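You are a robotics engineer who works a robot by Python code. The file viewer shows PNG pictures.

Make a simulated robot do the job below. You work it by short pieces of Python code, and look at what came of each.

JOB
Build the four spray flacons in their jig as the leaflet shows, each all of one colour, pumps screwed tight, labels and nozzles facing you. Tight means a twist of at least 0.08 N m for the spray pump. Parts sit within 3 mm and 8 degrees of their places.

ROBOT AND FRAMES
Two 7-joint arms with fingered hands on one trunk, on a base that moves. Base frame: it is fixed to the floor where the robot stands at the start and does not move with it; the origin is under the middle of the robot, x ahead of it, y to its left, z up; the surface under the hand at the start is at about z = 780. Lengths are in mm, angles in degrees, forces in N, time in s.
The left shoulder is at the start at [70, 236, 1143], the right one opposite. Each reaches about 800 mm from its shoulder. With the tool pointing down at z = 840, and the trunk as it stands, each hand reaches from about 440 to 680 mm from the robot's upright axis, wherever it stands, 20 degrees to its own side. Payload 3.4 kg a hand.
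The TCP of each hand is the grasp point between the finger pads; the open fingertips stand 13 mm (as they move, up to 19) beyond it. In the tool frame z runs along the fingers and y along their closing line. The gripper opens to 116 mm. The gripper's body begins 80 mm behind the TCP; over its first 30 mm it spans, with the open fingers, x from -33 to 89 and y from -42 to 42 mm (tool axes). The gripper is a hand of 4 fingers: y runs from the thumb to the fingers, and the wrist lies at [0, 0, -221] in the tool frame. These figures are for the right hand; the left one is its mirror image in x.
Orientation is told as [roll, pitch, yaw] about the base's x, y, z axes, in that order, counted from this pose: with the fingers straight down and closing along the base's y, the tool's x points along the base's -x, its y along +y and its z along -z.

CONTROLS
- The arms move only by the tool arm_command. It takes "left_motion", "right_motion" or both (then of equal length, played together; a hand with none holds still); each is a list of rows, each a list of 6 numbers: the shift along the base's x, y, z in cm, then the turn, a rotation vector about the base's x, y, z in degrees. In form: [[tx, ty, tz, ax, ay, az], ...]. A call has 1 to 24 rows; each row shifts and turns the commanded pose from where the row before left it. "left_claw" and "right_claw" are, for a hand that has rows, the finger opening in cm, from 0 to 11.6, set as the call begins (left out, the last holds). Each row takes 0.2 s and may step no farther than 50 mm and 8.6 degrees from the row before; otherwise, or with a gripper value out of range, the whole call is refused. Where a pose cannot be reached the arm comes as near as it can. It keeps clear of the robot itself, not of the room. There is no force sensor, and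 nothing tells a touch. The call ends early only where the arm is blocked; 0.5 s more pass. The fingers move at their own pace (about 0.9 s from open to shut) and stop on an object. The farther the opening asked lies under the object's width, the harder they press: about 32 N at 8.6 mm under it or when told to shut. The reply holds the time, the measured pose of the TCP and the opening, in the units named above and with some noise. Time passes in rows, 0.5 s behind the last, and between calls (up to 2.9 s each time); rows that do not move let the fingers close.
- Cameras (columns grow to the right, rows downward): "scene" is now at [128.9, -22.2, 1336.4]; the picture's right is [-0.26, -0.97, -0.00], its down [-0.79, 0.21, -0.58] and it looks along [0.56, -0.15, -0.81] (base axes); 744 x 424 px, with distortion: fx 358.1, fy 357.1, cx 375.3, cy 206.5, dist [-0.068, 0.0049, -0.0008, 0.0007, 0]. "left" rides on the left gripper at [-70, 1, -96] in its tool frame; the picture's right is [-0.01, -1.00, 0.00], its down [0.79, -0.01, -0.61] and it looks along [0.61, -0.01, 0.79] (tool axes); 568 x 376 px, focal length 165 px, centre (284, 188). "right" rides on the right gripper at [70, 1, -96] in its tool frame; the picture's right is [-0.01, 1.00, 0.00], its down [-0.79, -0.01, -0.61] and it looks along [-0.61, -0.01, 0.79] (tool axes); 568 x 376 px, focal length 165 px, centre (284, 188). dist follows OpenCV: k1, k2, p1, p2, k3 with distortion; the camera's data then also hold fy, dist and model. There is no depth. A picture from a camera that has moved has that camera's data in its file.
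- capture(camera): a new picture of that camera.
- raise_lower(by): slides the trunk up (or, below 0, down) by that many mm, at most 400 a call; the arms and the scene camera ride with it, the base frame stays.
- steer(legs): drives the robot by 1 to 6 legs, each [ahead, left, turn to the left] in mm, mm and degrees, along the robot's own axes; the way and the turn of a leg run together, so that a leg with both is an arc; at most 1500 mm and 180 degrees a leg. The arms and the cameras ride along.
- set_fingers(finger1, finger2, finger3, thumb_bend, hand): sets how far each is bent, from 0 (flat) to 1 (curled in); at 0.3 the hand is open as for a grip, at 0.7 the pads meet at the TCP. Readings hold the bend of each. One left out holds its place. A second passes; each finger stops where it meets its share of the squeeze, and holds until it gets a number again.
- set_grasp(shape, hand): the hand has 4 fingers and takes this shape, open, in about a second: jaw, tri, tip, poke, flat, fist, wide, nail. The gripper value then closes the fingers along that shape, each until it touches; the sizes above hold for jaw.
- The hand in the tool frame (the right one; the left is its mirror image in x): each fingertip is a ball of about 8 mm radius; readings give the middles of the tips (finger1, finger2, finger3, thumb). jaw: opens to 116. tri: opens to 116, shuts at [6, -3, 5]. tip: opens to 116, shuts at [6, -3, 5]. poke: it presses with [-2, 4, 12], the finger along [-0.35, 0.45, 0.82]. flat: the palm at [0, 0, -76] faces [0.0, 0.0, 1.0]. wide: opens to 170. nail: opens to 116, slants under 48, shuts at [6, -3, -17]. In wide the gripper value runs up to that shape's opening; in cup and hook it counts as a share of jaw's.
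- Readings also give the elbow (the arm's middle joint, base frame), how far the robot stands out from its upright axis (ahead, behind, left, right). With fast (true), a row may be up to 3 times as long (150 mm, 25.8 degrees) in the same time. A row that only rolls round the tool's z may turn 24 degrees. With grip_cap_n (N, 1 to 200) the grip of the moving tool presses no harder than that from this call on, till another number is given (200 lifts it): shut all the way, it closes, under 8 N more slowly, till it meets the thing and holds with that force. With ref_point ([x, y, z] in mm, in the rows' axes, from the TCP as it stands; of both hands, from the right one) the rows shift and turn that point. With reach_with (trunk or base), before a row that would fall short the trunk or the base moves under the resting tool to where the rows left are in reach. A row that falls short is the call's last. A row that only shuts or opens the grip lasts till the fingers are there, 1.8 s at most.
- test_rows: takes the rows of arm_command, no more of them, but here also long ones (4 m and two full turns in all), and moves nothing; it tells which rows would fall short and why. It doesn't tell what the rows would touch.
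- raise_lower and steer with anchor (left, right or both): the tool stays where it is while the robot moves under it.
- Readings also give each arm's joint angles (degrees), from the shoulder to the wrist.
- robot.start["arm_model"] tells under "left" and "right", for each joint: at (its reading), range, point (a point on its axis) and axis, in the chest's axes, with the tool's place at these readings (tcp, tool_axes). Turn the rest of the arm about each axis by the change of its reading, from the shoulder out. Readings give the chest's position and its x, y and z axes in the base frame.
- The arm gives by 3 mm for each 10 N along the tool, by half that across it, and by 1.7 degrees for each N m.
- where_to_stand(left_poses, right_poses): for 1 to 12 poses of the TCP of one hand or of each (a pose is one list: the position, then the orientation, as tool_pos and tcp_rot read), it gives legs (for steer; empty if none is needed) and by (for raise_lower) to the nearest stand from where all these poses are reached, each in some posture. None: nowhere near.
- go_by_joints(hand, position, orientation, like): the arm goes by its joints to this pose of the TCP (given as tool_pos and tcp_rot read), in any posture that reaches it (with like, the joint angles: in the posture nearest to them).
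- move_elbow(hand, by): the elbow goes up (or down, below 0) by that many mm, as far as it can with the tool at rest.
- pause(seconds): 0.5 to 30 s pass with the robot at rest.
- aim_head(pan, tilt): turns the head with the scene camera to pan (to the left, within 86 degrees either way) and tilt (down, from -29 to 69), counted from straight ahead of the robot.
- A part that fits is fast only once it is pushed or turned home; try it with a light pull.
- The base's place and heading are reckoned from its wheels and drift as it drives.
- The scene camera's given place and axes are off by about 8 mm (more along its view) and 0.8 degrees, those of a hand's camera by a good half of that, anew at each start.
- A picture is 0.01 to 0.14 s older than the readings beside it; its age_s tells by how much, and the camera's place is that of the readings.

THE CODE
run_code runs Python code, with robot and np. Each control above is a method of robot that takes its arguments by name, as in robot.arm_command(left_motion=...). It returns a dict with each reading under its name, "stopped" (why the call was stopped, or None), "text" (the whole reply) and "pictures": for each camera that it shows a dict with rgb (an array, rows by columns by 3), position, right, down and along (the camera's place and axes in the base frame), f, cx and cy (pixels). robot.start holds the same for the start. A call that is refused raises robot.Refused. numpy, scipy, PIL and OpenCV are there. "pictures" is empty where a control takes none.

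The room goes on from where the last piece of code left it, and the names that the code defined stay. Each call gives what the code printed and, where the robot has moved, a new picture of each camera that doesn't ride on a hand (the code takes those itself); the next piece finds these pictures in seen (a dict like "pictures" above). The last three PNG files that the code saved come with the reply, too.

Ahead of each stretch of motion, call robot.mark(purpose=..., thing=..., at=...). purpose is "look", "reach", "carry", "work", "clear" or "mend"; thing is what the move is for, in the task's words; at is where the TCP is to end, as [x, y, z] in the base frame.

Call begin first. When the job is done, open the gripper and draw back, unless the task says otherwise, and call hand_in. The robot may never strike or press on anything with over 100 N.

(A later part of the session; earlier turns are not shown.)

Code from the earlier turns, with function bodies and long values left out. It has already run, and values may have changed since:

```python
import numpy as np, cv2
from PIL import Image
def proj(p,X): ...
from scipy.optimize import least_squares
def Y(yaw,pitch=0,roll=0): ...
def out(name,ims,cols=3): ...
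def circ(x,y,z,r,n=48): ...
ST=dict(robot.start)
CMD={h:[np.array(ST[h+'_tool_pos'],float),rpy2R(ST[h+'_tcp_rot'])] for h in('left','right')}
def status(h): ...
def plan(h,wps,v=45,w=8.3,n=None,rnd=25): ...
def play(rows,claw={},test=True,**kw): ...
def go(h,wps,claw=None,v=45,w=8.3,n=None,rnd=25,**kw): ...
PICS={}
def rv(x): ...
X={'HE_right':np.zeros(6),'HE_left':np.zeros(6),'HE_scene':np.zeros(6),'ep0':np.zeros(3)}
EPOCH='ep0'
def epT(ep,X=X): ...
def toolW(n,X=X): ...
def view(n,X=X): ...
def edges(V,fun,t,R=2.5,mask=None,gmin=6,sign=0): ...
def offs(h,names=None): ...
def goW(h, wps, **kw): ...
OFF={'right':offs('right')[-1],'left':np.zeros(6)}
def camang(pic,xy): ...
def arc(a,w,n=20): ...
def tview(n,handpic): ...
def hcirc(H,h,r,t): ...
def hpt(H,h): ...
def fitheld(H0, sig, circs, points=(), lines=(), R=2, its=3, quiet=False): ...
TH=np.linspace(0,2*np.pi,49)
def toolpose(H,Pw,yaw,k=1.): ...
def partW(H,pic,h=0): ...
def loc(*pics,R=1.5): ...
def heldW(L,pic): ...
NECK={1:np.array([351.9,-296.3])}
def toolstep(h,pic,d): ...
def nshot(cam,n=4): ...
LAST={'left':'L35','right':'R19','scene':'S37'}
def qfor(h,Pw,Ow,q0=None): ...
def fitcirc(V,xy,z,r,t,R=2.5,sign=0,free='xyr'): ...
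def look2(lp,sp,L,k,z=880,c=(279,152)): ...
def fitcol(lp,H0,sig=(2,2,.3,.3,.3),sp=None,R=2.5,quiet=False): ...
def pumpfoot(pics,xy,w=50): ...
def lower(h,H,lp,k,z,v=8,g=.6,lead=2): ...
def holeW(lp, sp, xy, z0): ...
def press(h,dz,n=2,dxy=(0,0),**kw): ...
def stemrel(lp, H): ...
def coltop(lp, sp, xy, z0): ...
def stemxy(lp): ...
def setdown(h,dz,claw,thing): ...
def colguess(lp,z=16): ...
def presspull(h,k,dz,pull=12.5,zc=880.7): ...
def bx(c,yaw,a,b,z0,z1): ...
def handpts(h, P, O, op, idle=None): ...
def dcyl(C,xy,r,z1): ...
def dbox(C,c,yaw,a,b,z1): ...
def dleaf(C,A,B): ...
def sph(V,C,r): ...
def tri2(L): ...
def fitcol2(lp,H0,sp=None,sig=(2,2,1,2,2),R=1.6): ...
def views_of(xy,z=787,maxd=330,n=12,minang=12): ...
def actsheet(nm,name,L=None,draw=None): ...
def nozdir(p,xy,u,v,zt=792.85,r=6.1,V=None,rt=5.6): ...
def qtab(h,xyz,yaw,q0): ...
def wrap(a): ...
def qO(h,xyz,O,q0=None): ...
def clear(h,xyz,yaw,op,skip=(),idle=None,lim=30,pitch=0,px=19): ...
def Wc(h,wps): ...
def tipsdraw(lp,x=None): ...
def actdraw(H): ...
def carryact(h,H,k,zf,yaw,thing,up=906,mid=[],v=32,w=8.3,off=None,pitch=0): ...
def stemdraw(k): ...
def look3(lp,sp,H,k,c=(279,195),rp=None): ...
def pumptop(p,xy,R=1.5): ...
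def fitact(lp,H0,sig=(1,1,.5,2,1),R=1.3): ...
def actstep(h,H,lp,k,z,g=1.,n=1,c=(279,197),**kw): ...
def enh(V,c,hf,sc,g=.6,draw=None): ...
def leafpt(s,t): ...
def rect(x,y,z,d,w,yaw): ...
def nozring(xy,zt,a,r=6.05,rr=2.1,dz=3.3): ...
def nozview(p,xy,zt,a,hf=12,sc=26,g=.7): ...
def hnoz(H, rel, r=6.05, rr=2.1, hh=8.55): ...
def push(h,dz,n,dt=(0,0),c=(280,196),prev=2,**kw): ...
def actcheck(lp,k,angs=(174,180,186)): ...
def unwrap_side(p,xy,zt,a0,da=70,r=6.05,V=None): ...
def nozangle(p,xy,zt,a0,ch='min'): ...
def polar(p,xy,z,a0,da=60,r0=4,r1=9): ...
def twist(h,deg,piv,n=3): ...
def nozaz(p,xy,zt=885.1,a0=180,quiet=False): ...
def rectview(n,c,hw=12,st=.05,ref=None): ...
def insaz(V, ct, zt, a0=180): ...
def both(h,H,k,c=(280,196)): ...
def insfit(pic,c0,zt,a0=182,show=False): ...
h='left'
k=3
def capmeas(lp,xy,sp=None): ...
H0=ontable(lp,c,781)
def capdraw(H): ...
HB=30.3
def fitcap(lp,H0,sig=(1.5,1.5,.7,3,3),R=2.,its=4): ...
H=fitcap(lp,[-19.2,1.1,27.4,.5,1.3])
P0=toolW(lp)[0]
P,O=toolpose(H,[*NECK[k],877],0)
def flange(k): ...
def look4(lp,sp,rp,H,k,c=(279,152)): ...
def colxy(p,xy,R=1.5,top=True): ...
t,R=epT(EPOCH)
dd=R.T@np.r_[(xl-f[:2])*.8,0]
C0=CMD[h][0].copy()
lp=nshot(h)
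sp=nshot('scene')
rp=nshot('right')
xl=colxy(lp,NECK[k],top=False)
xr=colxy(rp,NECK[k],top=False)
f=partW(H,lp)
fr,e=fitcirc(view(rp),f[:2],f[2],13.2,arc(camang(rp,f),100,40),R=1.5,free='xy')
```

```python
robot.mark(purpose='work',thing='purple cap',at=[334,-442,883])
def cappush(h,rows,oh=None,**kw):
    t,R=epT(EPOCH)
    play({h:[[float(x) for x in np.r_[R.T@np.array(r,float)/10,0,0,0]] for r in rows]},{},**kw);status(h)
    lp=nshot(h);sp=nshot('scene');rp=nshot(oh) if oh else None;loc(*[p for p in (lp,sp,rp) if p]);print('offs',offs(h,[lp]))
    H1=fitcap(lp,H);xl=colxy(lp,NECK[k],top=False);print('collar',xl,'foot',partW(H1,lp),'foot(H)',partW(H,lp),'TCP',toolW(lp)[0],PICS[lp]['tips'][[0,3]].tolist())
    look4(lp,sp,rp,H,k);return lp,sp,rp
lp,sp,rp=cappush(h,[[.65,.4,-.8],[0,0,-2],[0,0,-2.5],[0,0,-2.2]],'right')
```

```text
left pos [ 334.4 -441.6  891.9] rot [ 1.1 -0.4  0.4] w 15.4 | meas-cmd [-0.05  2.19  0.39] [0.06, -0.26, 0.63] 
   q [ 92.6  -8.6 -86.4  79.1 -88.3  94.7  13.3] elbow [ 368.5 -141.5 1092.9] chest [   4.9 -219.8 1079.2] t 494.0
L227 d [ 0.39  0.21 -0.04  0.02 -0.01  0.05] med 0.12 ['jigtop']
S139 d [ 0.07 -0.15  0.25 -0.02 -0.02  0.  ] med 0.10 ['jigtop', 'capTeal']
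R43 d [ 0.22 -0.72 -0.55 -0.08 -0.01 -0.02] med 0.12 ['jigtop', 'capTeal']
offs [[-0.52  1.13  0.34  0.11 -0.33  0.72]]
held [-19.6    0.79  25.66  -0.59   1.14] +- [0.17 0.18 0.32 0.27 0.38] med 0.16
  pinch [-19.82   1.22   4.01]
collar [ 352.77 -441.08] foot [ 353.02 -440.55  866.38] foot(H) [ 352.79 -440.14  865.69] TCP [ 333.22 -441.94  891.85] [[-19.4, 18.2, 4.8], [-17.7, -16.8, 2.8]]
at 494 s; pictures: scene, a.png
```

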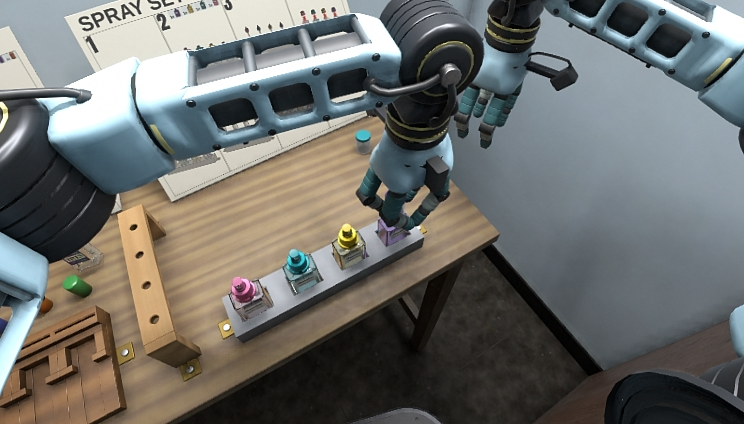

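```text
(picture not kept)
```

```python
lp,sp,rp=cappush(h,[[0,-.3,-2.5],[0,0,-3],[0,0,-3],[0,0,-2.5]],'right',grip_cap_n=26)
f=partW(H,lp);print(fitcirc(view(rp),[352.85,-440.2],f[2],13.2,arc(camang(rp,f),80,40),R=2,free='z'))
```

```text
left pos [ 333.9 -442.4  882.4] rot [ 1.1 -0.5  0.4] w 15.8 | meas-cmd [-0.55  1.69  1.89] [0.06, -0.36, 0.63] 
   q [ 91.8  -8.6 -87.3  79.  -89.   93.7  13.2] elbow [ 367.  -139.9 1089. ] chest [   3.6 -219.6 1080.5] t 495.1
L228 d [ 0.19 -0.6   0.14 -0.02  0.    0.05] med 0.15 ['jigtop']
S140 d [ 0.17 -0.15  0.18 -0.02 -0.02 -0.  ] med 0.10 ['jigtop', 'capTeal']
R44 d [-0.08 -0.79 -0.56 -0.08  0.    0.  ] med 0.14 ['jigtop', 'capTeal']
offs [[-0.13  1.1   1.97  0.05 -0.36  0.72]]
held [-19.44   0.99  24.89  -0.86   1.  ] +- [0.17 0.17 0.33 0.27 0.37] med 0.13
  pinch [-19.75   1.36   4.01]
collar [ 352.99 -440.54] foot [ 353.26 -440.72  857.79] foot(H) [ 353.2  -440.5   856.33] TCP [ 333.61 -442.28  882.48] [[-19.4, 18.2, 4.8], [-18.0, -16.2, 3.0]]
(array([ 352.85, -440.2 ,  856.24,   13.2 ]), 0.1)
at 495 s; pictures: scene, a.png
```

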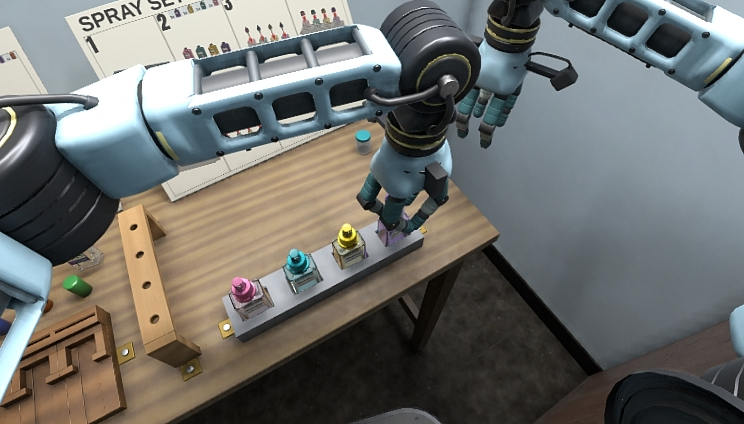

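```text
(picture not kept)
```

```python
r0=rp
lp,sp,rp=cappush(h,[[0,0,-1.5]]*4,'right')
f=partW(H,lp);print(fitcirc(view(rp),[352.85,-440.2],856,13.2,arc(camang(rp,f),80,40),R=2,free='z'))
out('a.png',[enh(view(p_),(*NECK[k],858),26,12,.6,draw=flange(k)[:2]) for p_ in (r0,rp)]+[enh(view(lp),(279,152),39,8,.7)])
```

```text
left pos [ 334.7 -442.8  881.3] rot [ 1.1 -0.9  0.5] w 16.1 | meas-cmd [0.25 1.29 6.79] [0.07, -0.76, 0.73] 
   q [ 91.7  -8.8 -87.7  79.  -89.5  93.4  13.2] elbow [ 367.4 -141.7 1088.4] chest [   2.5 -217.7 1081.4] t 496.2
L229 d [ 0.37 -0.26  0.01 -0.02 -0.01  0.01] med 0.11 ['jigtop']
S141 d [ 0.1  -0.14  0.16 -0.02 -0.02 -0.  ] med 0.11 ['jigtop', 'capTeal']
R45 d [ 0.21 -0.45 -0.45 -0.07 -0.02 -0.02] med 0.12 ['jigtop', 'capTeal']
offs [[ 0.14  0.61  6.18 -0.02 -0.83  0.73]]
held [-19.29   1.09  23.35  -1.35   1.07] +- [0.17 0.17 0.33 0.27 0.37] med 0.15
  pinch [-19.75   1.45   4.01]
collar [ 351.83 -440.97] foot [ 353.55 -441.18  857.7 ] foot(H) [ 353.68 -441.02  854.69] TCP [ 333.88 -442.77  880.69] [[-19.4, 18.2, 4.8], [-18.0, -16.2, 3.0]]
(array([ 352.85, -440.2 ,  855.89,   13.2 ]), 0.1)
at 496 s; pictures: scene, a.png
```

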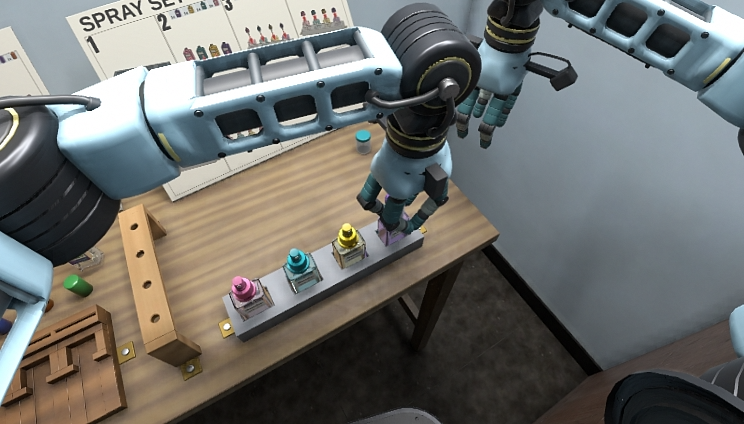

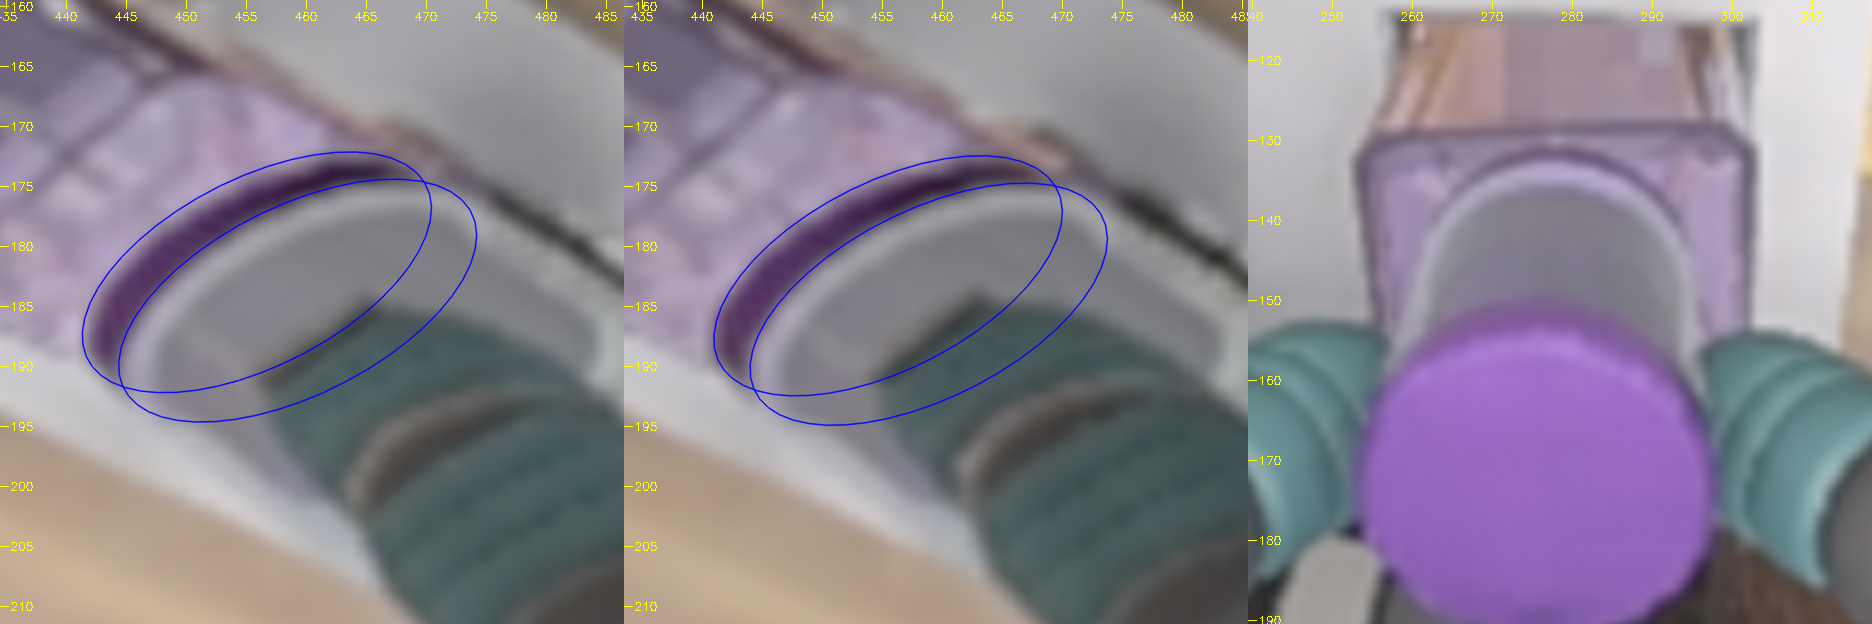

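```python
r0=rp;l0=lp
lp,sp,rp=cappush(h,[[0,0,3]]*4,'right')
out('a.png',[enh(view(p_),(*NECK[k],858),26,12,.6,draw=flange(k)[:2]) for p_ in (r0,rp)]+[enh(view(lp),(279,152),39,8,.7)])
```

```text
left pos [ 335.6 -443.6  887. ] rot [ 1.1 -0.4  0.5] w 16.0 | meas-cmd [1.15 0.49 0.49] [0.07, -0.26, 0.73] 
   q [ 92.3  -8.8 -86.9  78.6 -88.6  94.2  13. ] elbow [ 368.4 -143.  1091.6] chest [   5.  -219.8 1081.6] t 497.4
L230 d [ 0.1  -0.14 -0.02 -0.   -0.01 -0.  ] med 0.12 ['jigtop']
S142 d [ 0.13 -0.12  0.07 -0.02 -0.03  0.01] med 0.10 ['jigtop', 'capTeal']
R46 d [ 0.12 -0.67 -0.55 -0.09 -0.01 -0.01] med 0.14 ['jigtop', 'capTeal']
offs [[ 0.8  -0.03  0.39  0.12 -0.21  0.78]]
held [-19.41   1.11  24.76  -1.17   0.93] +- [0.17 0.17 0.34 0.28 0.37] med 0.15
  pinch [-19.84   1.45   4.01]
collar [ 352.37 -441.23] foot [ 354.09 -441.69  862.3 ] foot(H) [ 354.05 -441.58  860.7 ] TCP [ 334.53 -443.41  886.9 ] [[-19.4, 18.2, 4.8], [-18.0, -16.2, 3.0]]
at 497 s; pictures: scene, a.png
```

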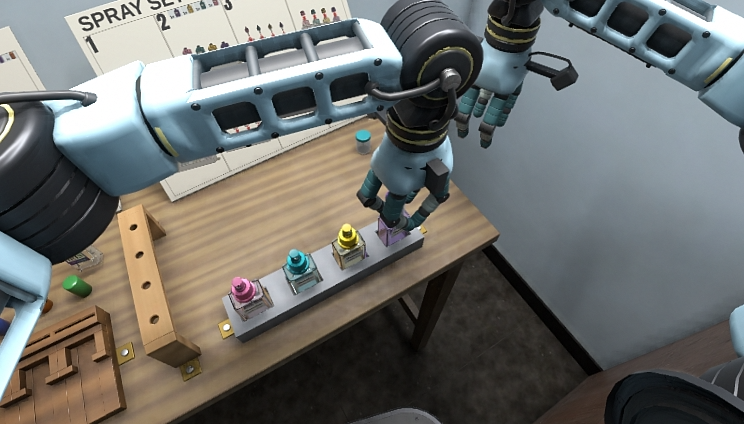

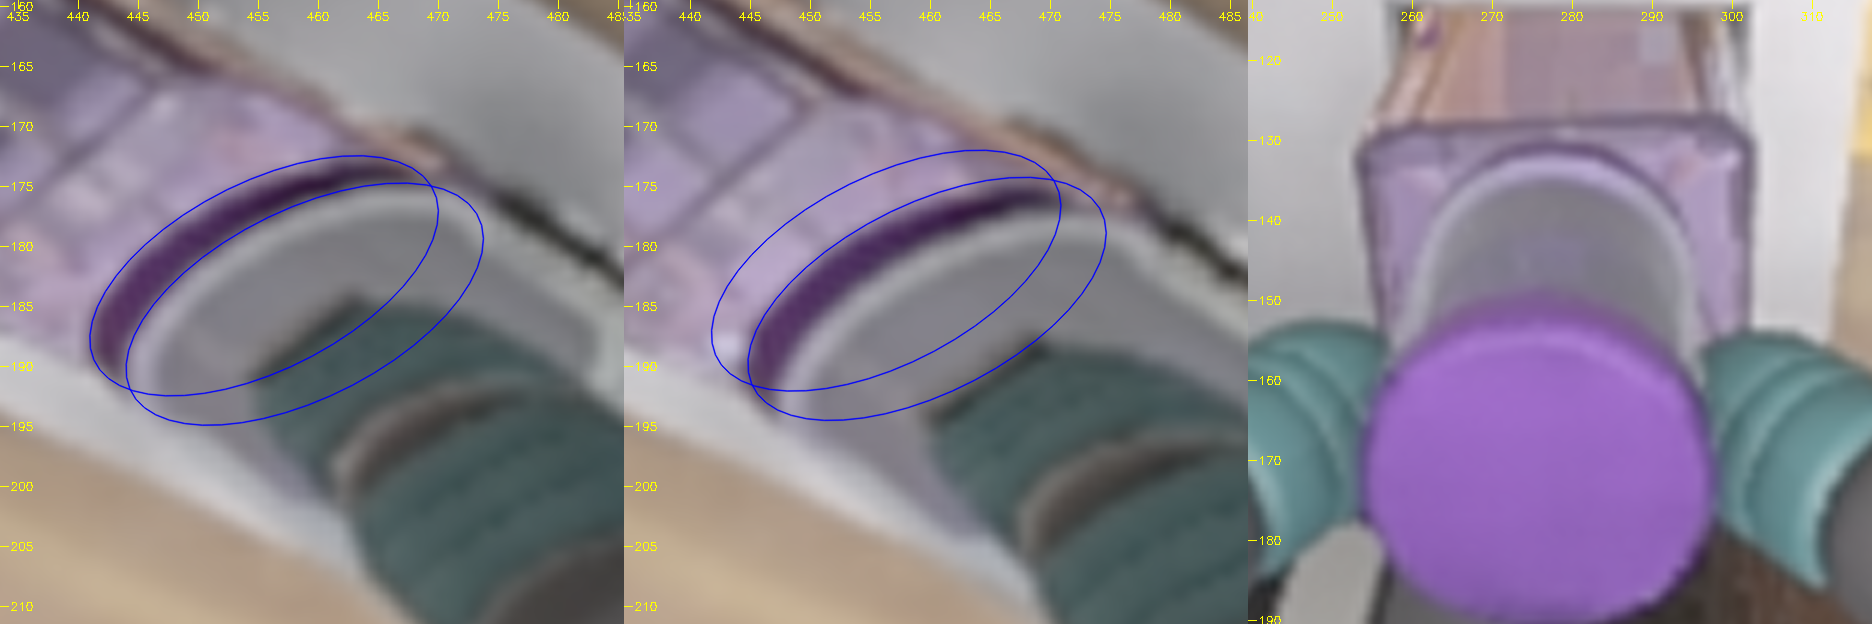

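```python
t,R=epT(EPOCH)
play({h:[[float(x) for x in np.r_[R.T@np.array([-.4,.2,-2.7])/10,0,0,0]]]*2},{})
robot.mark(purpose='clear',thing='purple cap',at=[334,-443,930])
play({h:[[0.]*6]*2},{h:38});status(h)
lp=nshot(h);sp=nshot('scene');rp=nshot('right');loc(lp,sp,rp)
a=camang(lp,NECK[k]);c,e=fitcirc(view(lp),NECK[k],891.5,13.16,np.r_[arc(a+np.pi,75,40),arc(a,60,24)],R=2,free='xyr');print(c,e)
out('a.png',[enh(view(rp),(*NECK[k],865),40,12,.6,draw=flange(k)[:2]+[circ(*NECK[k],891.5,13.2)]),enh(view(lp),(279,152),40,12,.7,draw=flange(k)[:2]+[circ(*NECK[k],891.5,13.2)])])
for yaw in range(-60,181,20):
    print(yaw,clear('left',[*X['capYel'],809],yaw,38,skip=('capYel',)),qO('left',[*X['capYel'],809],Y(yaw)))
qr=[88.6,58.6,-80.4,97,-89.6,98.5,88]
for nm,xyz in (('capPink',[*X['capPink'],809]),('b0',[*NECK[0],884]),('capTeal',[*X['capTeal'],809]),('b1',[*NECK[1],884])):
    for yaw in (-40,-20,0,15):
        P=np.array(xyz)-Y(yaw)@[19,0,0];print(nm,yaw,clear('right',xyz,yaw,38,skip=(nm,)),[np.round(x,1) for x in qfor('right',P,Y(yaw),qr)])
```

```text
left pos [ 334.9 -443.5  881.4] rot [ 1.1 -0.4  0.5] w 38.1 | meas-cmd [1.25 0.19 0.29] [0.07, -0.26, 0.73] 
   q [ 91.8  -8.8 -87.4  78.9 -89.   93.6  13.2] elbow [ 366.5 -143.8 1090.4] chest [   5.1 -219.8 1081.7] t 499.3
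L231 d [-0.15  0.16 -0.22 -0.02  0.01  0.02] med 0.11 ['jigtop']
S143 d [ 0.03 -0.1   0.2  -0.02 -0.02  0.01] med 0.11 ['jigtop', 'capTeal']
R47 d [ 0.03 -0.57 -0.56 -0.08 -0.01 -0.01] med 0.12 ['jigtop', 'capTeal']
[ 352.21 -441.48  891.5    13.47] 0.19
-60 {'tpur': 18, 'tray': 5} (array([  83.4 ,   99.35,  -93.56,   84.84,  -88.11,   80.17, -149.78]), np.float64(0.006917851556142489))
-40 {'tblue': 23, 'tpur': 7, 'tray': 3} (array([  83.39,  100.5 ,  -93.61,   86.98,  -88.35,   80.07, -128.78]), np.float64(0.00652950925081072))
-20 {'tblue': 24, 'tpur': 1, 'tray': -10} (array([  83.36,  101.27,  -93.6 ,   88.94,  -88.6 ,   80.01, -107.57]), np.float64(0.0072671825772116306))
0 {'tblue': 25, 'tpur': 2, 'tray': -6} (array([ 83.32, 101.57, -93.55,  90.5 , -88.83,  80.  , -86.29]), np.float64(0.008793913626467711))
20 {'tpur': -5, 'tray': 5} (array([ 83.28, 101.36, -93.46,  91.47, -89.02,  80.02, -65.09]), np.float64(0.010735020644330675))
40 {'tblue': 29, 'tpur': -10, 'tred': 20, 'tray': -2} (array([ 83.24, 100.68, -93.33,  91.75, -89.13,  80.09, -44.11]), np.float64(0.012872564315862938))
60 {'tblue': 17, 'tpur': -4, 'tred': 16, 'tray': -10} (array([ 83.19,  99.62, -93.18,  91.31, -89.17,  80.19, -23.49]), np.float64(0.015100569875290078))
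80 {'tblue': 14, 'tpur': 9, 'tred': 23, 'tray': -4} (array([ 83.26,  98.32, -93.11,  90.19, -89.14,  80.32,  -3.3 ]), np.float64(0.00662928138448988))
100 {'tblue': 7, 'tpur': -7, 'tray': 3} (array([ 83.2 ,  96.94, -92.94,  88.53, -89.01,  80.44,  16.41]), np.float64(0.006980180165254195))
120 {'tblue': 2, 'tpur': -10, 'tred': 23, 'tray': 5} (array([ 83.13,  95.63, -92.78,  86.5 , -88.82,  80.55,  35.68]), np.float64(0.008088021489284088))
140 {'tblue': 17, 'tpur': -1, 'tred': 16, 'tray': 11} (array([ 83.06,  94.55, -92.65,  84.36, -88.59,  80.63,  54.61]), np.float64(0.009698015175408201))
160 {'tpur': 1, 'tred': 20, 'tray': 21} (array([ 83.  ,  93.8 , -92.58,  82.35, -88.35,  80.69,  73.33]), np.float64(0.011628039185988329))
180 {'tblue': 21, 'tpur': 2} (array([ 82.94,  93.48, -92.55,  80.73, -88.11,  80.7 ,  92.01]), np.float64(0.013784158339089483))
capPink -40 {} [array([ 78.6,  40.4, -83.5,  87.4, -98.4,  88.7, 161.7]), np.float64(0.0)]
capPink -20 {} [array([ 79.2,  39.3, -84.3,  86.6, -98.1,  88.4, 142.1]), np.float64(0.0)]
capPink 0 {} [array([ 79.7,  38.4, -85. ,  86.5, -97.8,  88.2, 122.9]), np.float64(0.0)]
capPink 15 {} [array([ 80. ,  38.1, -85.5,  87. , -97.6,  88. , 108.8]), np.float64(0.0)]
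b0 -40 {'b1': -1} [array([ 150.3,  -20.1, -135.2,   98.4,  -10.6,   47.6,  170. ]), np.float64(0.0)]
b0 -20 {'b1': 11} [array([ 134.6,   -8.9, -123.7,   96.7,  -39.9,   55.7,  170. ]), np.float64(0.0)]
b0 0 {'b1': 13} [array([ 88. ,   2. , -84.4,  95.4, -91.3,  95.6, 168.3]), np.float64(0.0)]
b0 15 {'b1': 15} [array([ 88.2,   1.1, -84.5,  94.7, -91.3,  95.5, 153.5]), np.float64(0.0)]
capTeal -40 {'leaf2': 29} [array([ 82.7,  11.9, -85. ,  41. , -97.2,  86.9, 144.1]), np.float64(0.0)]
capTeal -20 {'leaf2': 29} [array([ 82.9,  10.1, -85.5,  38.8, -96.8,  86.7, 123.6]), np.float64(0.0)]
capTeal 0 {} [array([ 83.1,   9.2, -85.9,  38.2, -96.5,  86.6, 104.1]), np.float64(0.0)]
capTeal 15 {} [array([ 83.1,   9.1, -86.1,  39.1, -96.3,  86.5,  90. ]), np.float64(0.0)]
b1 -40 {'b0': 27, 'b2': -1} [array([ 148. ,   -7.1, -138.9,  107.6,  -22. ,   45.5,  170. ]), np.float64(0.0)]
b1 -20 {'b0': 17, 'b2': 10} [array([ 131.6,    6.2, -124.6,  106.2,  -50.8,   57.6,  170. ]), np.float64(0.0)]
b1 0 {'b0': 13, 'b2': 12} [array([ 87.6,  16.3, -83.8, 105.2, -90.7,  95.9, 163.8]), np.float64(0.0)]
b1 15 {'b0': 15, 'b2': 14} [array([ 87.7,  15.4, -83.9, 104.8, -90.7,  95.8, 149.3]), np.float64(0.0)]
at 499 s; pictures: scene, a.png
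```

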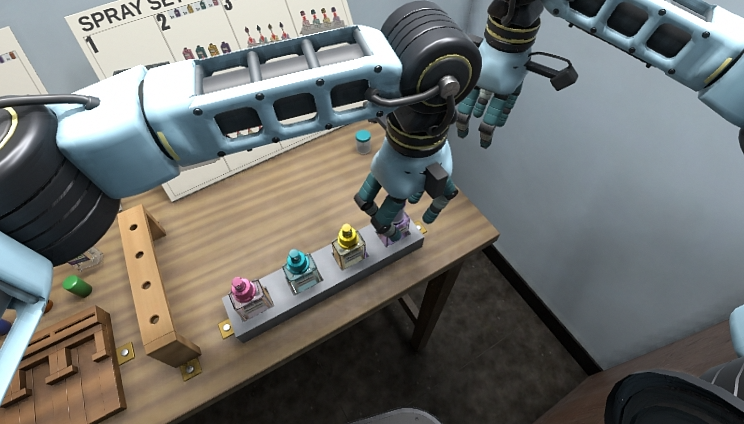

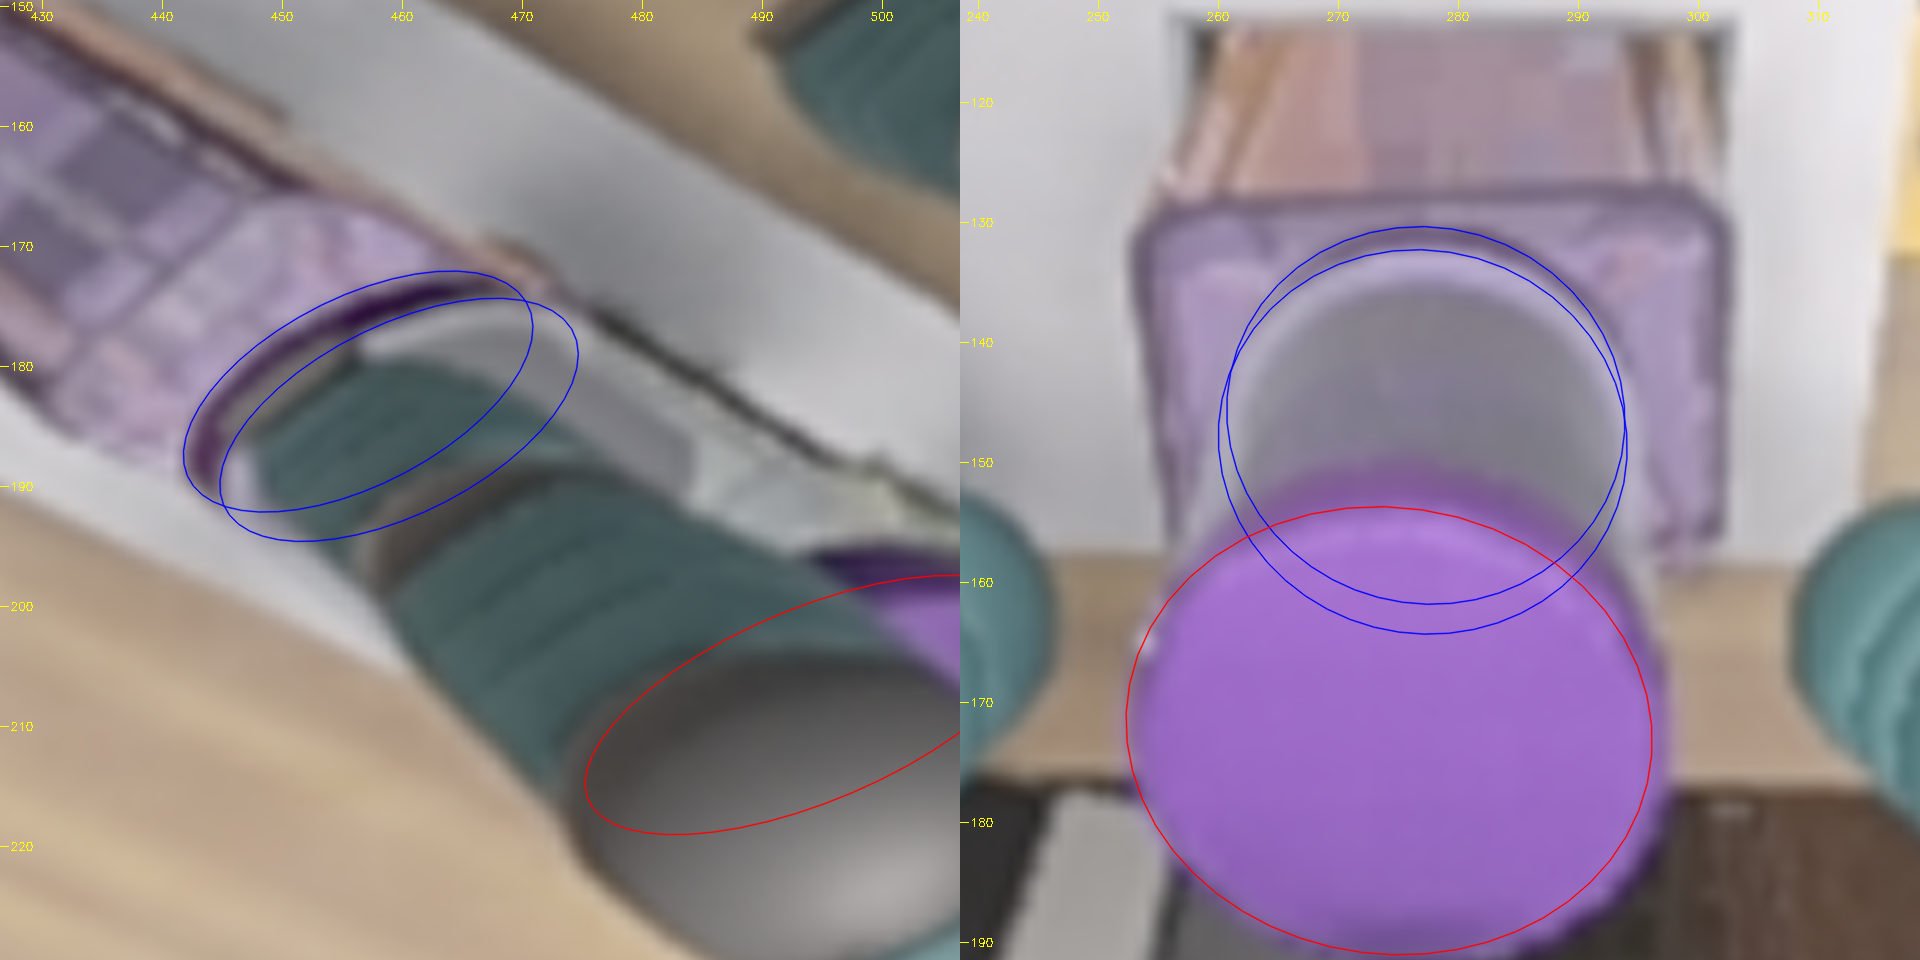

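```python
for n in ['R%d'%i for i in range(5,48,2)]:
    if n in PICS: print(n,toolW(n)[0].round(),PICS[n]['tips'].round().tolist())
print(ST['text'][:1500] if 'text' in ST else ST.keys())
cY=np.r_[X['capYel'],800];L=[]
for n,p in PICS.items():
    W=view(n);uv=proj(W,cY)[0];d=np.linalg.norm(W['position']-cY);hh,ww=np.asarray(p['rgb']).shape[:2]
    if (cY-W['position'])@W['along']>0 and 25<uv[0]<ww-25 and 25<uv[1]<hh-25:
        uv=proj(W,np.r_[cY[:2],816.5])[0];px=np.asarray(p['rgb'])[int(round(uv[1])),int(round(uv[0]))].astype(float)
        if px[0]>px[2]+80 and px[1]>px[2]+70: L.append((round(p['f']/d,2),n))
L.sort(reverse=True);print(L[:10])
ims=[enh(view(n),cY,80,6,.9) for s,n in L[:4]];out('a.png',ims,2)
```

```text
R5 [ 351. -298.  842.] [[19.0, 16.0, 4.0], [-19.0, 19.0, 4.0], [-19.0, -19.0, 4.0], [19.0, -16.0, 2.0]]
R7 [ 352. -298.  838.] [[19.0, 16.0, 4.0], [-19.0, 19.0, 4.0], [-19.0, -19.0, 4.0], [19.0, -16.0, 2.0]]
R9 [ 482. -404.  831.] [[20.0, 33.0, 5.0], [-19.0, 32.0, 5.0], [-20.0, -32.0, 4.0], [19.0, -31.0, 4.0]]
R11 [ 353. -364.  863.] [[19.0, 20.0, 5.0], [-19.0, 18.0, 4.0], [-20.0, -17.0, 4.0], [19.0, -18.0, 4.0]]
R13 [ 546. -371.  890.] [[20.0, 32.0, 5.0], [-19.0, 32.0, 4.0], [-18.0, -32.0, 5.0], [18.0, -32.0, 4.0]]
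R15 [ 351. -225.  871.] [[19.0, 19.0, 4.0], [-19.0, 19.0, 4.0], [-19.0, -19.0, 4.0], [18.0, -18.0, 4.0]]
R17 [ 340. -340.  959.] [[19.0, 31.0, 4.0], [-19.0, 30.0, 4.0], [-19.0, -31.0, 5.0], [19.0, -31.0, 4.0]]
R19 [ 241. -632.  959.] [[19.0, 31.0, 4.0], [-19.0, 30.0, 4.0], [-19.0, -31.0, 5.0], [19.0, -31.0, 4.0]]
R21 [ 240. -633.  959.] [[19.0, 31.0, 4.0], [-19.0, 30.0, 4.0], [-19.0, -31.0, 5.0], [19.0, -31.0, 4.0]]
R23 [ 240. -633.  959.] [[19.0, 31.0, 4.0], [-19.0, 30.0, 4.0], [-19.0, -31.0, 5.0], [19.0, -31.0, 4.0]]
R25 [ 377. -539.  798.] [[19.0, 26.0, 5.0], [-19.0, 25.0, 6.0], [-19.0, -26.0, 4.0], [18.0, -26.0, 4.0]]
R27 [ 370. -366.  901.] [[19.0, 16.0, 5.0], [-19.0, 6.0, 4.0], [-19.0, -5.0, 4.0], [18.0, -16.0, 5.0]]
R29 [ 374. -368.  879.] [[19.0, 16.0, 5.0], [-19.0, 6.0, 4.0], [-19.0, -5.0, 4.0], [18.0, -16.0, 5.0]]
R31 [ 369. -367.  875.] [[19.0, 16.0, 5.0], [-19.0, 6.0, 4.0], [-19.0, -5.0, 4.0], [18.0, -16.0, 5.0]]
R33 [ 371. -367.  863.] [[19.0, 16.0, 5.0], [-18.0, 4.0, 2.0], [-19.0, -5.0, 4.0], [18.0, -15.0, 3.0]]
R35 [ 370. -366.  871.] [[19.0, 16.0, 5.0], [-18.0, 4.0, 2.0], [-19.0, -5.0, 4.0], [18.0, -15.0, 3.0]]
R37 [ 401. -624.  901.] [[20.0, 28.0, 4.0], [-20.0, 26.0, 5.0], [-19.0, -27.0, 5.0], [18.0, -27.0, 4.0]]
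R39 [ 401. -624.  901.] [[20.0, 28.0, 4.0], [-20.0, 26.0, 5.0], [-19.0, -27.0, 5.0], [18.0, -27.0, 4.0]]
R41 [ 401. -624.  901.] [[20.0, 28.0, 4.0], [-20.0, 26.0, 5.0], [-19.0, -27.0, 5.0], [18.0, -27.0, 4.0]]
R43 [ 401. -624.  901.] [[20.0, 28.0, 4.0], [-20.0, 26.0, 5.0], [-19.0, -27.0, 5.0], [18.0, -27.0, 4.0]]
R45 [ 400. -624.  901.] [[20.0, 28.0, 4.0], [-20.0, 26.0, 5.0], [-19.0, -27.0, 5.0], [18.0, -27.0, 4.0]]
R47 [ 401. -624.  901.] [[20.0, 28.0, 4.0], [-20.0, 26.0, 5.0], [-19.0, -27.0, 5.0], [18.0, -27.0, 4.0]]
clock: 499.3
left_tool_pos: [334.9, -443.5, 881.4]
left_tcp_rot: [1.1, -0.4, 0.5]
left_width: 38.1
left_shape: tri
left_bend: [0.56, 0.58, 0.57, 0.57]
left_fingertips: [[-18.5, 28.3, 4.8], [18.8, 26.0, 3.8], [19.3, -26.1, 4.4], [-18.1, -26.7, 4.8]]
left_joint angles: [91.8, -8.8, -87.4, 78.9, -89.0, 93.6, 13.2]
left_elbow: [366.5, -143.8, 1090.4]
right_tool_pos: [401.6, -625.0, 901.3]
right_tcp_rot: [0.2, 0.1, 25.4]
right_width: 39.1
right_shape: jaw
right_bend: [0.57, 0.57, 0.57, 0.57]
right_fingertips: [[19.6, 27.6, 3.5], [-19.7, 26.5, 5.0], [-19.0, -27.4, 4.6], [18.0, -26.7, 4.1]]
right_joint angles: [88.5, 58.6, -80.5, 97.2, -89.7, 98.4, 88.3]
right_elbow: [114.7, -714.2, 1080.7]
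left joints allow a turn about the tool's z of: [180.0, -160.0]
trunk travel left (down, up): [-585.0, 355.0]
robot x, y, heading: [0.6, -218.7, -14.7]
stands out: [554.0, 263.0, 294.0, 524.0]
chest position: [5.1, -219.8, 1081.7]
chest axes: [[0.9662, -0.2579, -0.0029], [0.2579, 0.9662, 0.0017], [0.0024, -0.0023, 1.0]]
head pan, tilt: [-14.9, 54.4]
[(np.float64(0.62), 'S18'), (np.float64(0.54), 'S8'), (np.float64(0.54), 'S5'), (np.float64(0.54), 'S4'), (np.float64(0.54), 'S17'), (np.float64(0.54), 'S16'), (np.float64(0.54), 'S15'), (np.float64(0.54), 'S13'), (np.float64(0.54), 'S12'), (np.float64(0.54), 'S11')]
at 499 s; pictures: a.png
```

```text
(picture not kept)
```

```python
for yaw in (-70,-66,-62):print(yaw,clear('left',[*X['capYel'],810],yaw,38,skip=('capYel',)),qO('left',[*X['capYel'],810],Y(yaw))[0].round())
OL=Y(-65);QL=np.r_[X['capYel'],830]-OL@[-19,0.3,0];OR=Y(15);QR=np.r_[X['capPink'],826]-OR@[19,0,0]
P0=toolW(LAST['left'])[0]
OFF['left']=np.array([-.5,.3,.1,0,0,.45])
wl=Wc('left',[([P0[0],P0[1],940],None),([QL[0],QL[1],925],OL),(QL,None)]);wr=Wc('right',[([QR[0],QR[1],865],OR),(QR,None)])
n=len(plan('left',wl,45));rl=plan('left',wl,45,n=n);rr=plan('right',wr,45,n=n);print(n)
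print(robot.test_rows(left_motion=rl,right_motion=rr)['text'])
t,R=epT(EPOCH)
for hh,rows in (('left',rl),('right',rr)):
    P,O=CMD[hh][0].copy(),CMD[hh][1].copy()
    for r in rows:
        P=P+np.array(r[:3])*10;O=rv(r[3:])@O;c_=clear(hh,R@P+t,R@O,38,px=0,lim=25)
        if c_: print(hh,(R@P+t).round(),c_)
```

```text
-70 {'tpur': 24, 'tray': 4} [  83.   99.  -93.   84.  -88.   80. -160.]
-66 {'tpur': 22, 'tray': 4} [  83.   99.  -93.   84.  -88.   80. -156.]
-62 {'tpur': 19, 'tray': 5} [  83.   99.  -93.   85.  -88.   80. -152.]
21
every row is in reach
left fingertips at the last pose, as now bent (base frame): [[519.0, 287.0, 825.0], [501.0, 320.0, 826.0], [454.0, 298.0, 826.0], [469.0, 264.0, 825.0]]
right fingertips at the last pose, as now bent (base frame): [[437.0, -496.0, 822.0], [474.0, -486.0, 821.0], [488.0, -538.0, 822.0], [452.0, -548.0, 822.0]]
left [ 334. -443.  908.] {'b3': 6}
left [488. 292. 848.] {'capYel': 20}
left [488. 292. 830.] {'tpur': 24, 'tray': 14, 'capYel': 7}
right [ 462. -518.  852.] {'capPink': 24}
right [ 462. -517.  844.] {'capPink': 17}
right [ 462. -516.  836.] {'capPink': 10}
right [ 462. -516.  830.] {'capPink': 6}
right [ 462. -516.  826.] {'capPink': 4}
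at 499 s; pictures: scene
```

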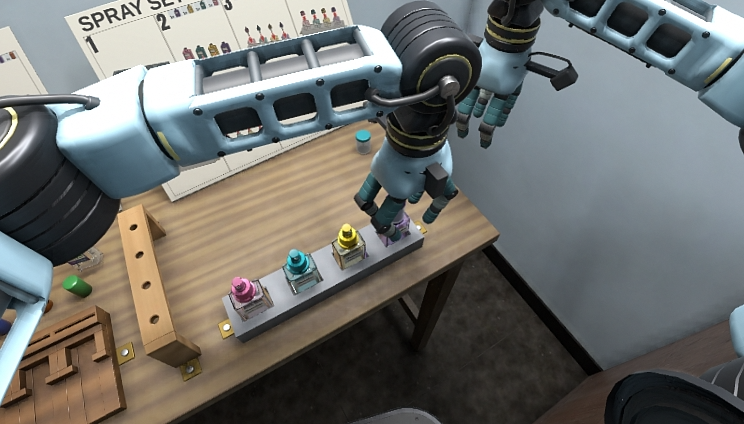

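```python
robot.mark(purpose='reach',thing='pink cap and yellow cap',at=[float(a) for a in QR])
play({'left':rl,'right':rr},{});status('left');status('right')
lp=nshot('left');rp=nshot('right');sp=nshot('scene');loc(lp,rp,sp);print(offs('left',[lp]),offs('right',[rp]),toolW(lp)[0],toolW(rp)[0])
cY,cbY=capmeas(lp,X['capYel']);Image.open('a.png').save('b.png')
c,cb=capmeas(rp,X['capPink'])
```

```text
left pos [485.9 292.4 829.9] rot [ -0.3  -0.2 -64.8] w 37.8 | meas-cmd [0.35 0.63 0.  ] [-0.31, 0.19, 0.43] 
   q [  74.7  100.4  -82.    85.2  -86.4   83.2 -155.2] elbow [ 181.8  262.  1085.3] chest [   4.7 -215.8 1077.2] t 504.6
right pos [ 462.6 -517.9  826.7] rot [ 0.  -0.1 15.2] w 39.1 | meas-cmd [-0.72 -1.2   0.3 ] [-0.07, -0.2, -0.02] 
   q [ 82.1  38.4 -84.1  87.7 -96.2  90.5 108.9] elbow [ 195.3 -665.2 1051.4] chest [   4.7 -215.8 1077.2] t 504.6
L232 d [-0.44 -0.74 -0.53 -0.    0.   -0.01] med 0.25 ['capYel']
R48 d [ 0.44 -0.23 -0.62 -0.03  0.   -0.02] med 0.26 ['jigtop', 'capTeal', 'capPink']
S144 d [ 0.02 -0.03  0.18 -0.03 -0.02  0.01] med 0.13 ['jigtop', 'capTeal', 'capPink']
[[-1.14  0.    0.12 -0.36  0.14  0.35]] [[ 0.38 -0.59  0.2  -0.01 -0.13 -0.08]] [486.49 291.9  830.02] [ 462.71 -517.07  826.6 ]
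top [495.37 275.28 816.55  13.39] 0.1 [-18.7    1.18  25.6   -0.27  -0.28]
foot [495.31 275.76 781.    13.2 ] 0.2 [-18.23   1.32  25.6   -0.27  -0.28]
top [ 444.1  -522.55  816.55   13.18] 0.15 [19.41 -0.54 22.08 -0.06  0.08]
foot [ 444.23 -522.42  781.     13.2 ] 0.17 [19.26 -0.45 22.08 -0.06  0.08]
at 505 s; pictures: scene, b.png, a.png
```

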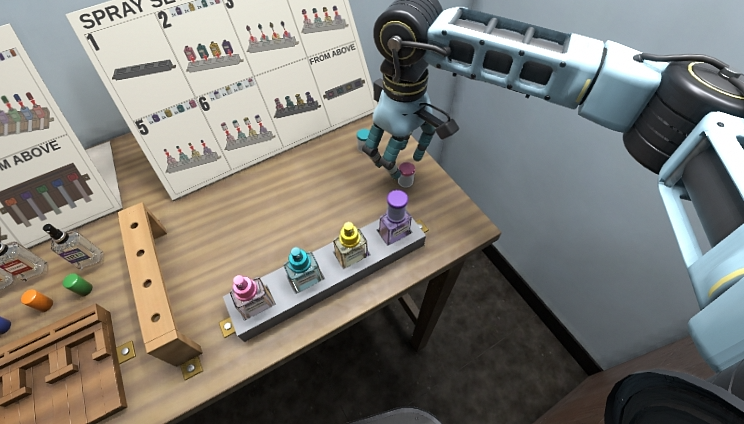

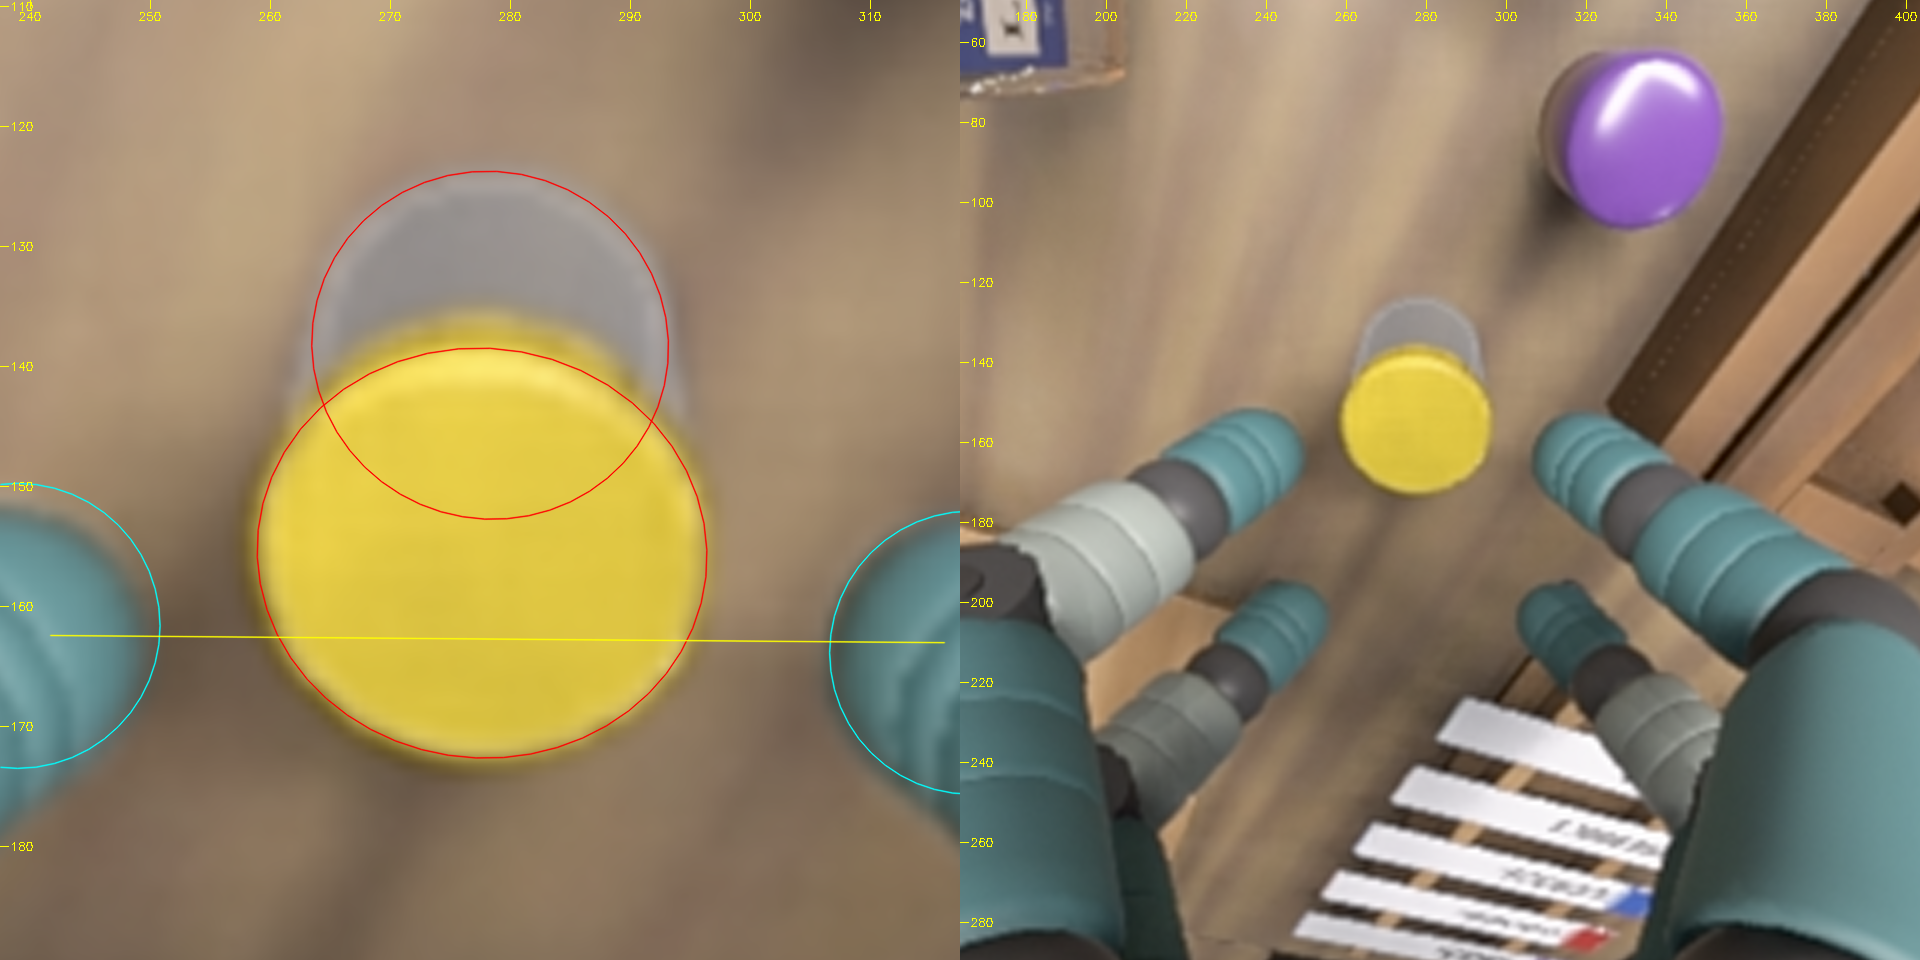

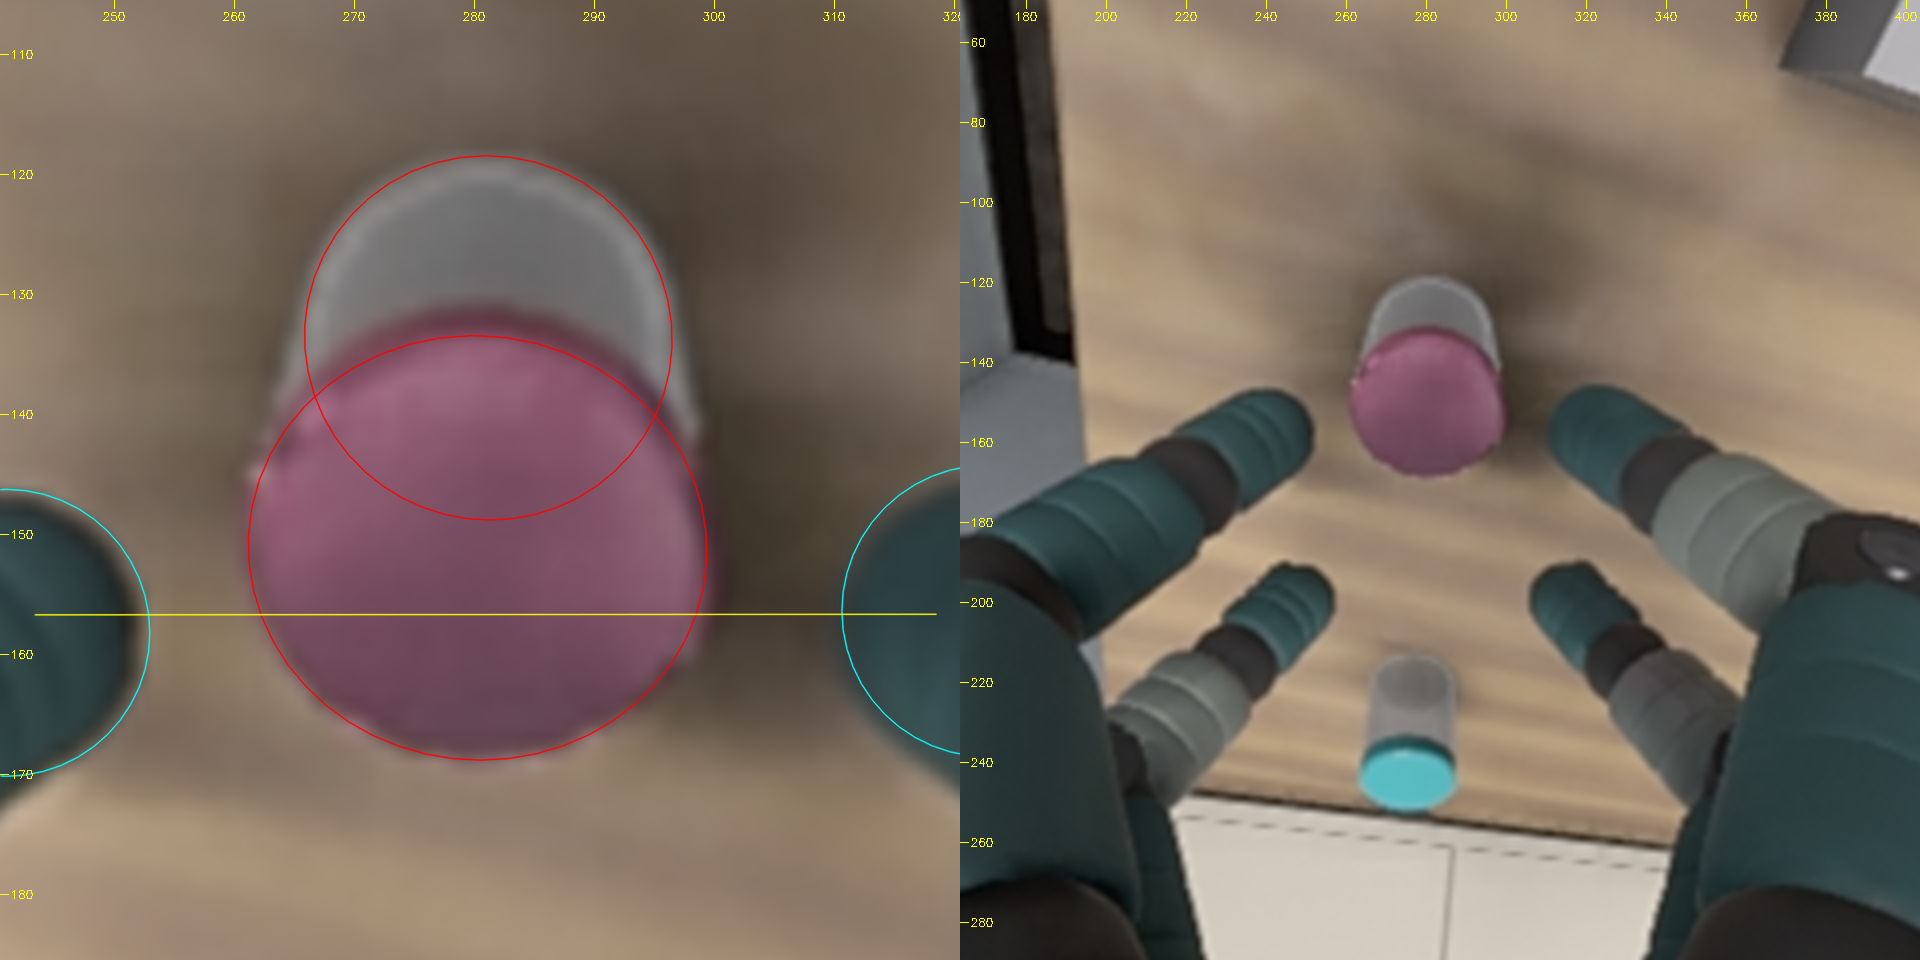

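```python
h='right';k=0
robot.mark(purpose='reach',thing='pink cap',at=[462,-517,809])
def capdown(h,lp,dt,z=809):
    d=toolstep(h,lp,[dt[0],dt[1],0]);d[2]=z-toolW(lp)[0][2]
    play({h:[[float(x) for x in np.r_[d[:2]*f/10,d[2]*g_/10,0,0,0]] for f,g_ in((.7,.35),(.3,.45),(0,.2))]},{});status(h)
    lp=nshot(h);loc(lp);print(offs(h,[lp]),toolW(lp)[0],PICS[lp]['tips'].tolist());return lp
lp=capdown(h,rp,(.35,-.7));c,cb=capmeas(lp,X['capPink'])
```

```text
right pos [ 462.4 -516.7  808.6] rot [ 0.  -0.1 15.1] w 39.1 | meas-cmd [-0.77  0.77 -0.2 ] [-0.07, -0.2, -0.12] 
   q [ 80.4  38.2 -84.9  87.3 -97.4  88.6 108.7] elbow [ 196.2 -665.1 1040.4] chest [   4.7 -215.9 1077.2] t 505.5
R49 d [-0.07 -0.54  0.01  0.   -0.    0.01] med 0.40 ['capPink']
[[-0.03  0.8   0.5   0.02 -0.11 -0.09]] [ 462.15 -516.45  809.3 ] [[19.6, 27.6, 3.5], [-19.7, 26.5, 5.0], [-19.0, -27.4, 4.6], [18.0, -26.7, 4.1]]
top [ 444.32 -521.04  816.55   13.27] 0.16 [18.42  0.14  4.79 -0.04  0.11]
foot [ 444.27 -521.18  781.     13.2 ] 0.34 [18.49  0.02  4.79 -0.04  0.11]
at 505 s; pictures: scene, a.png
```

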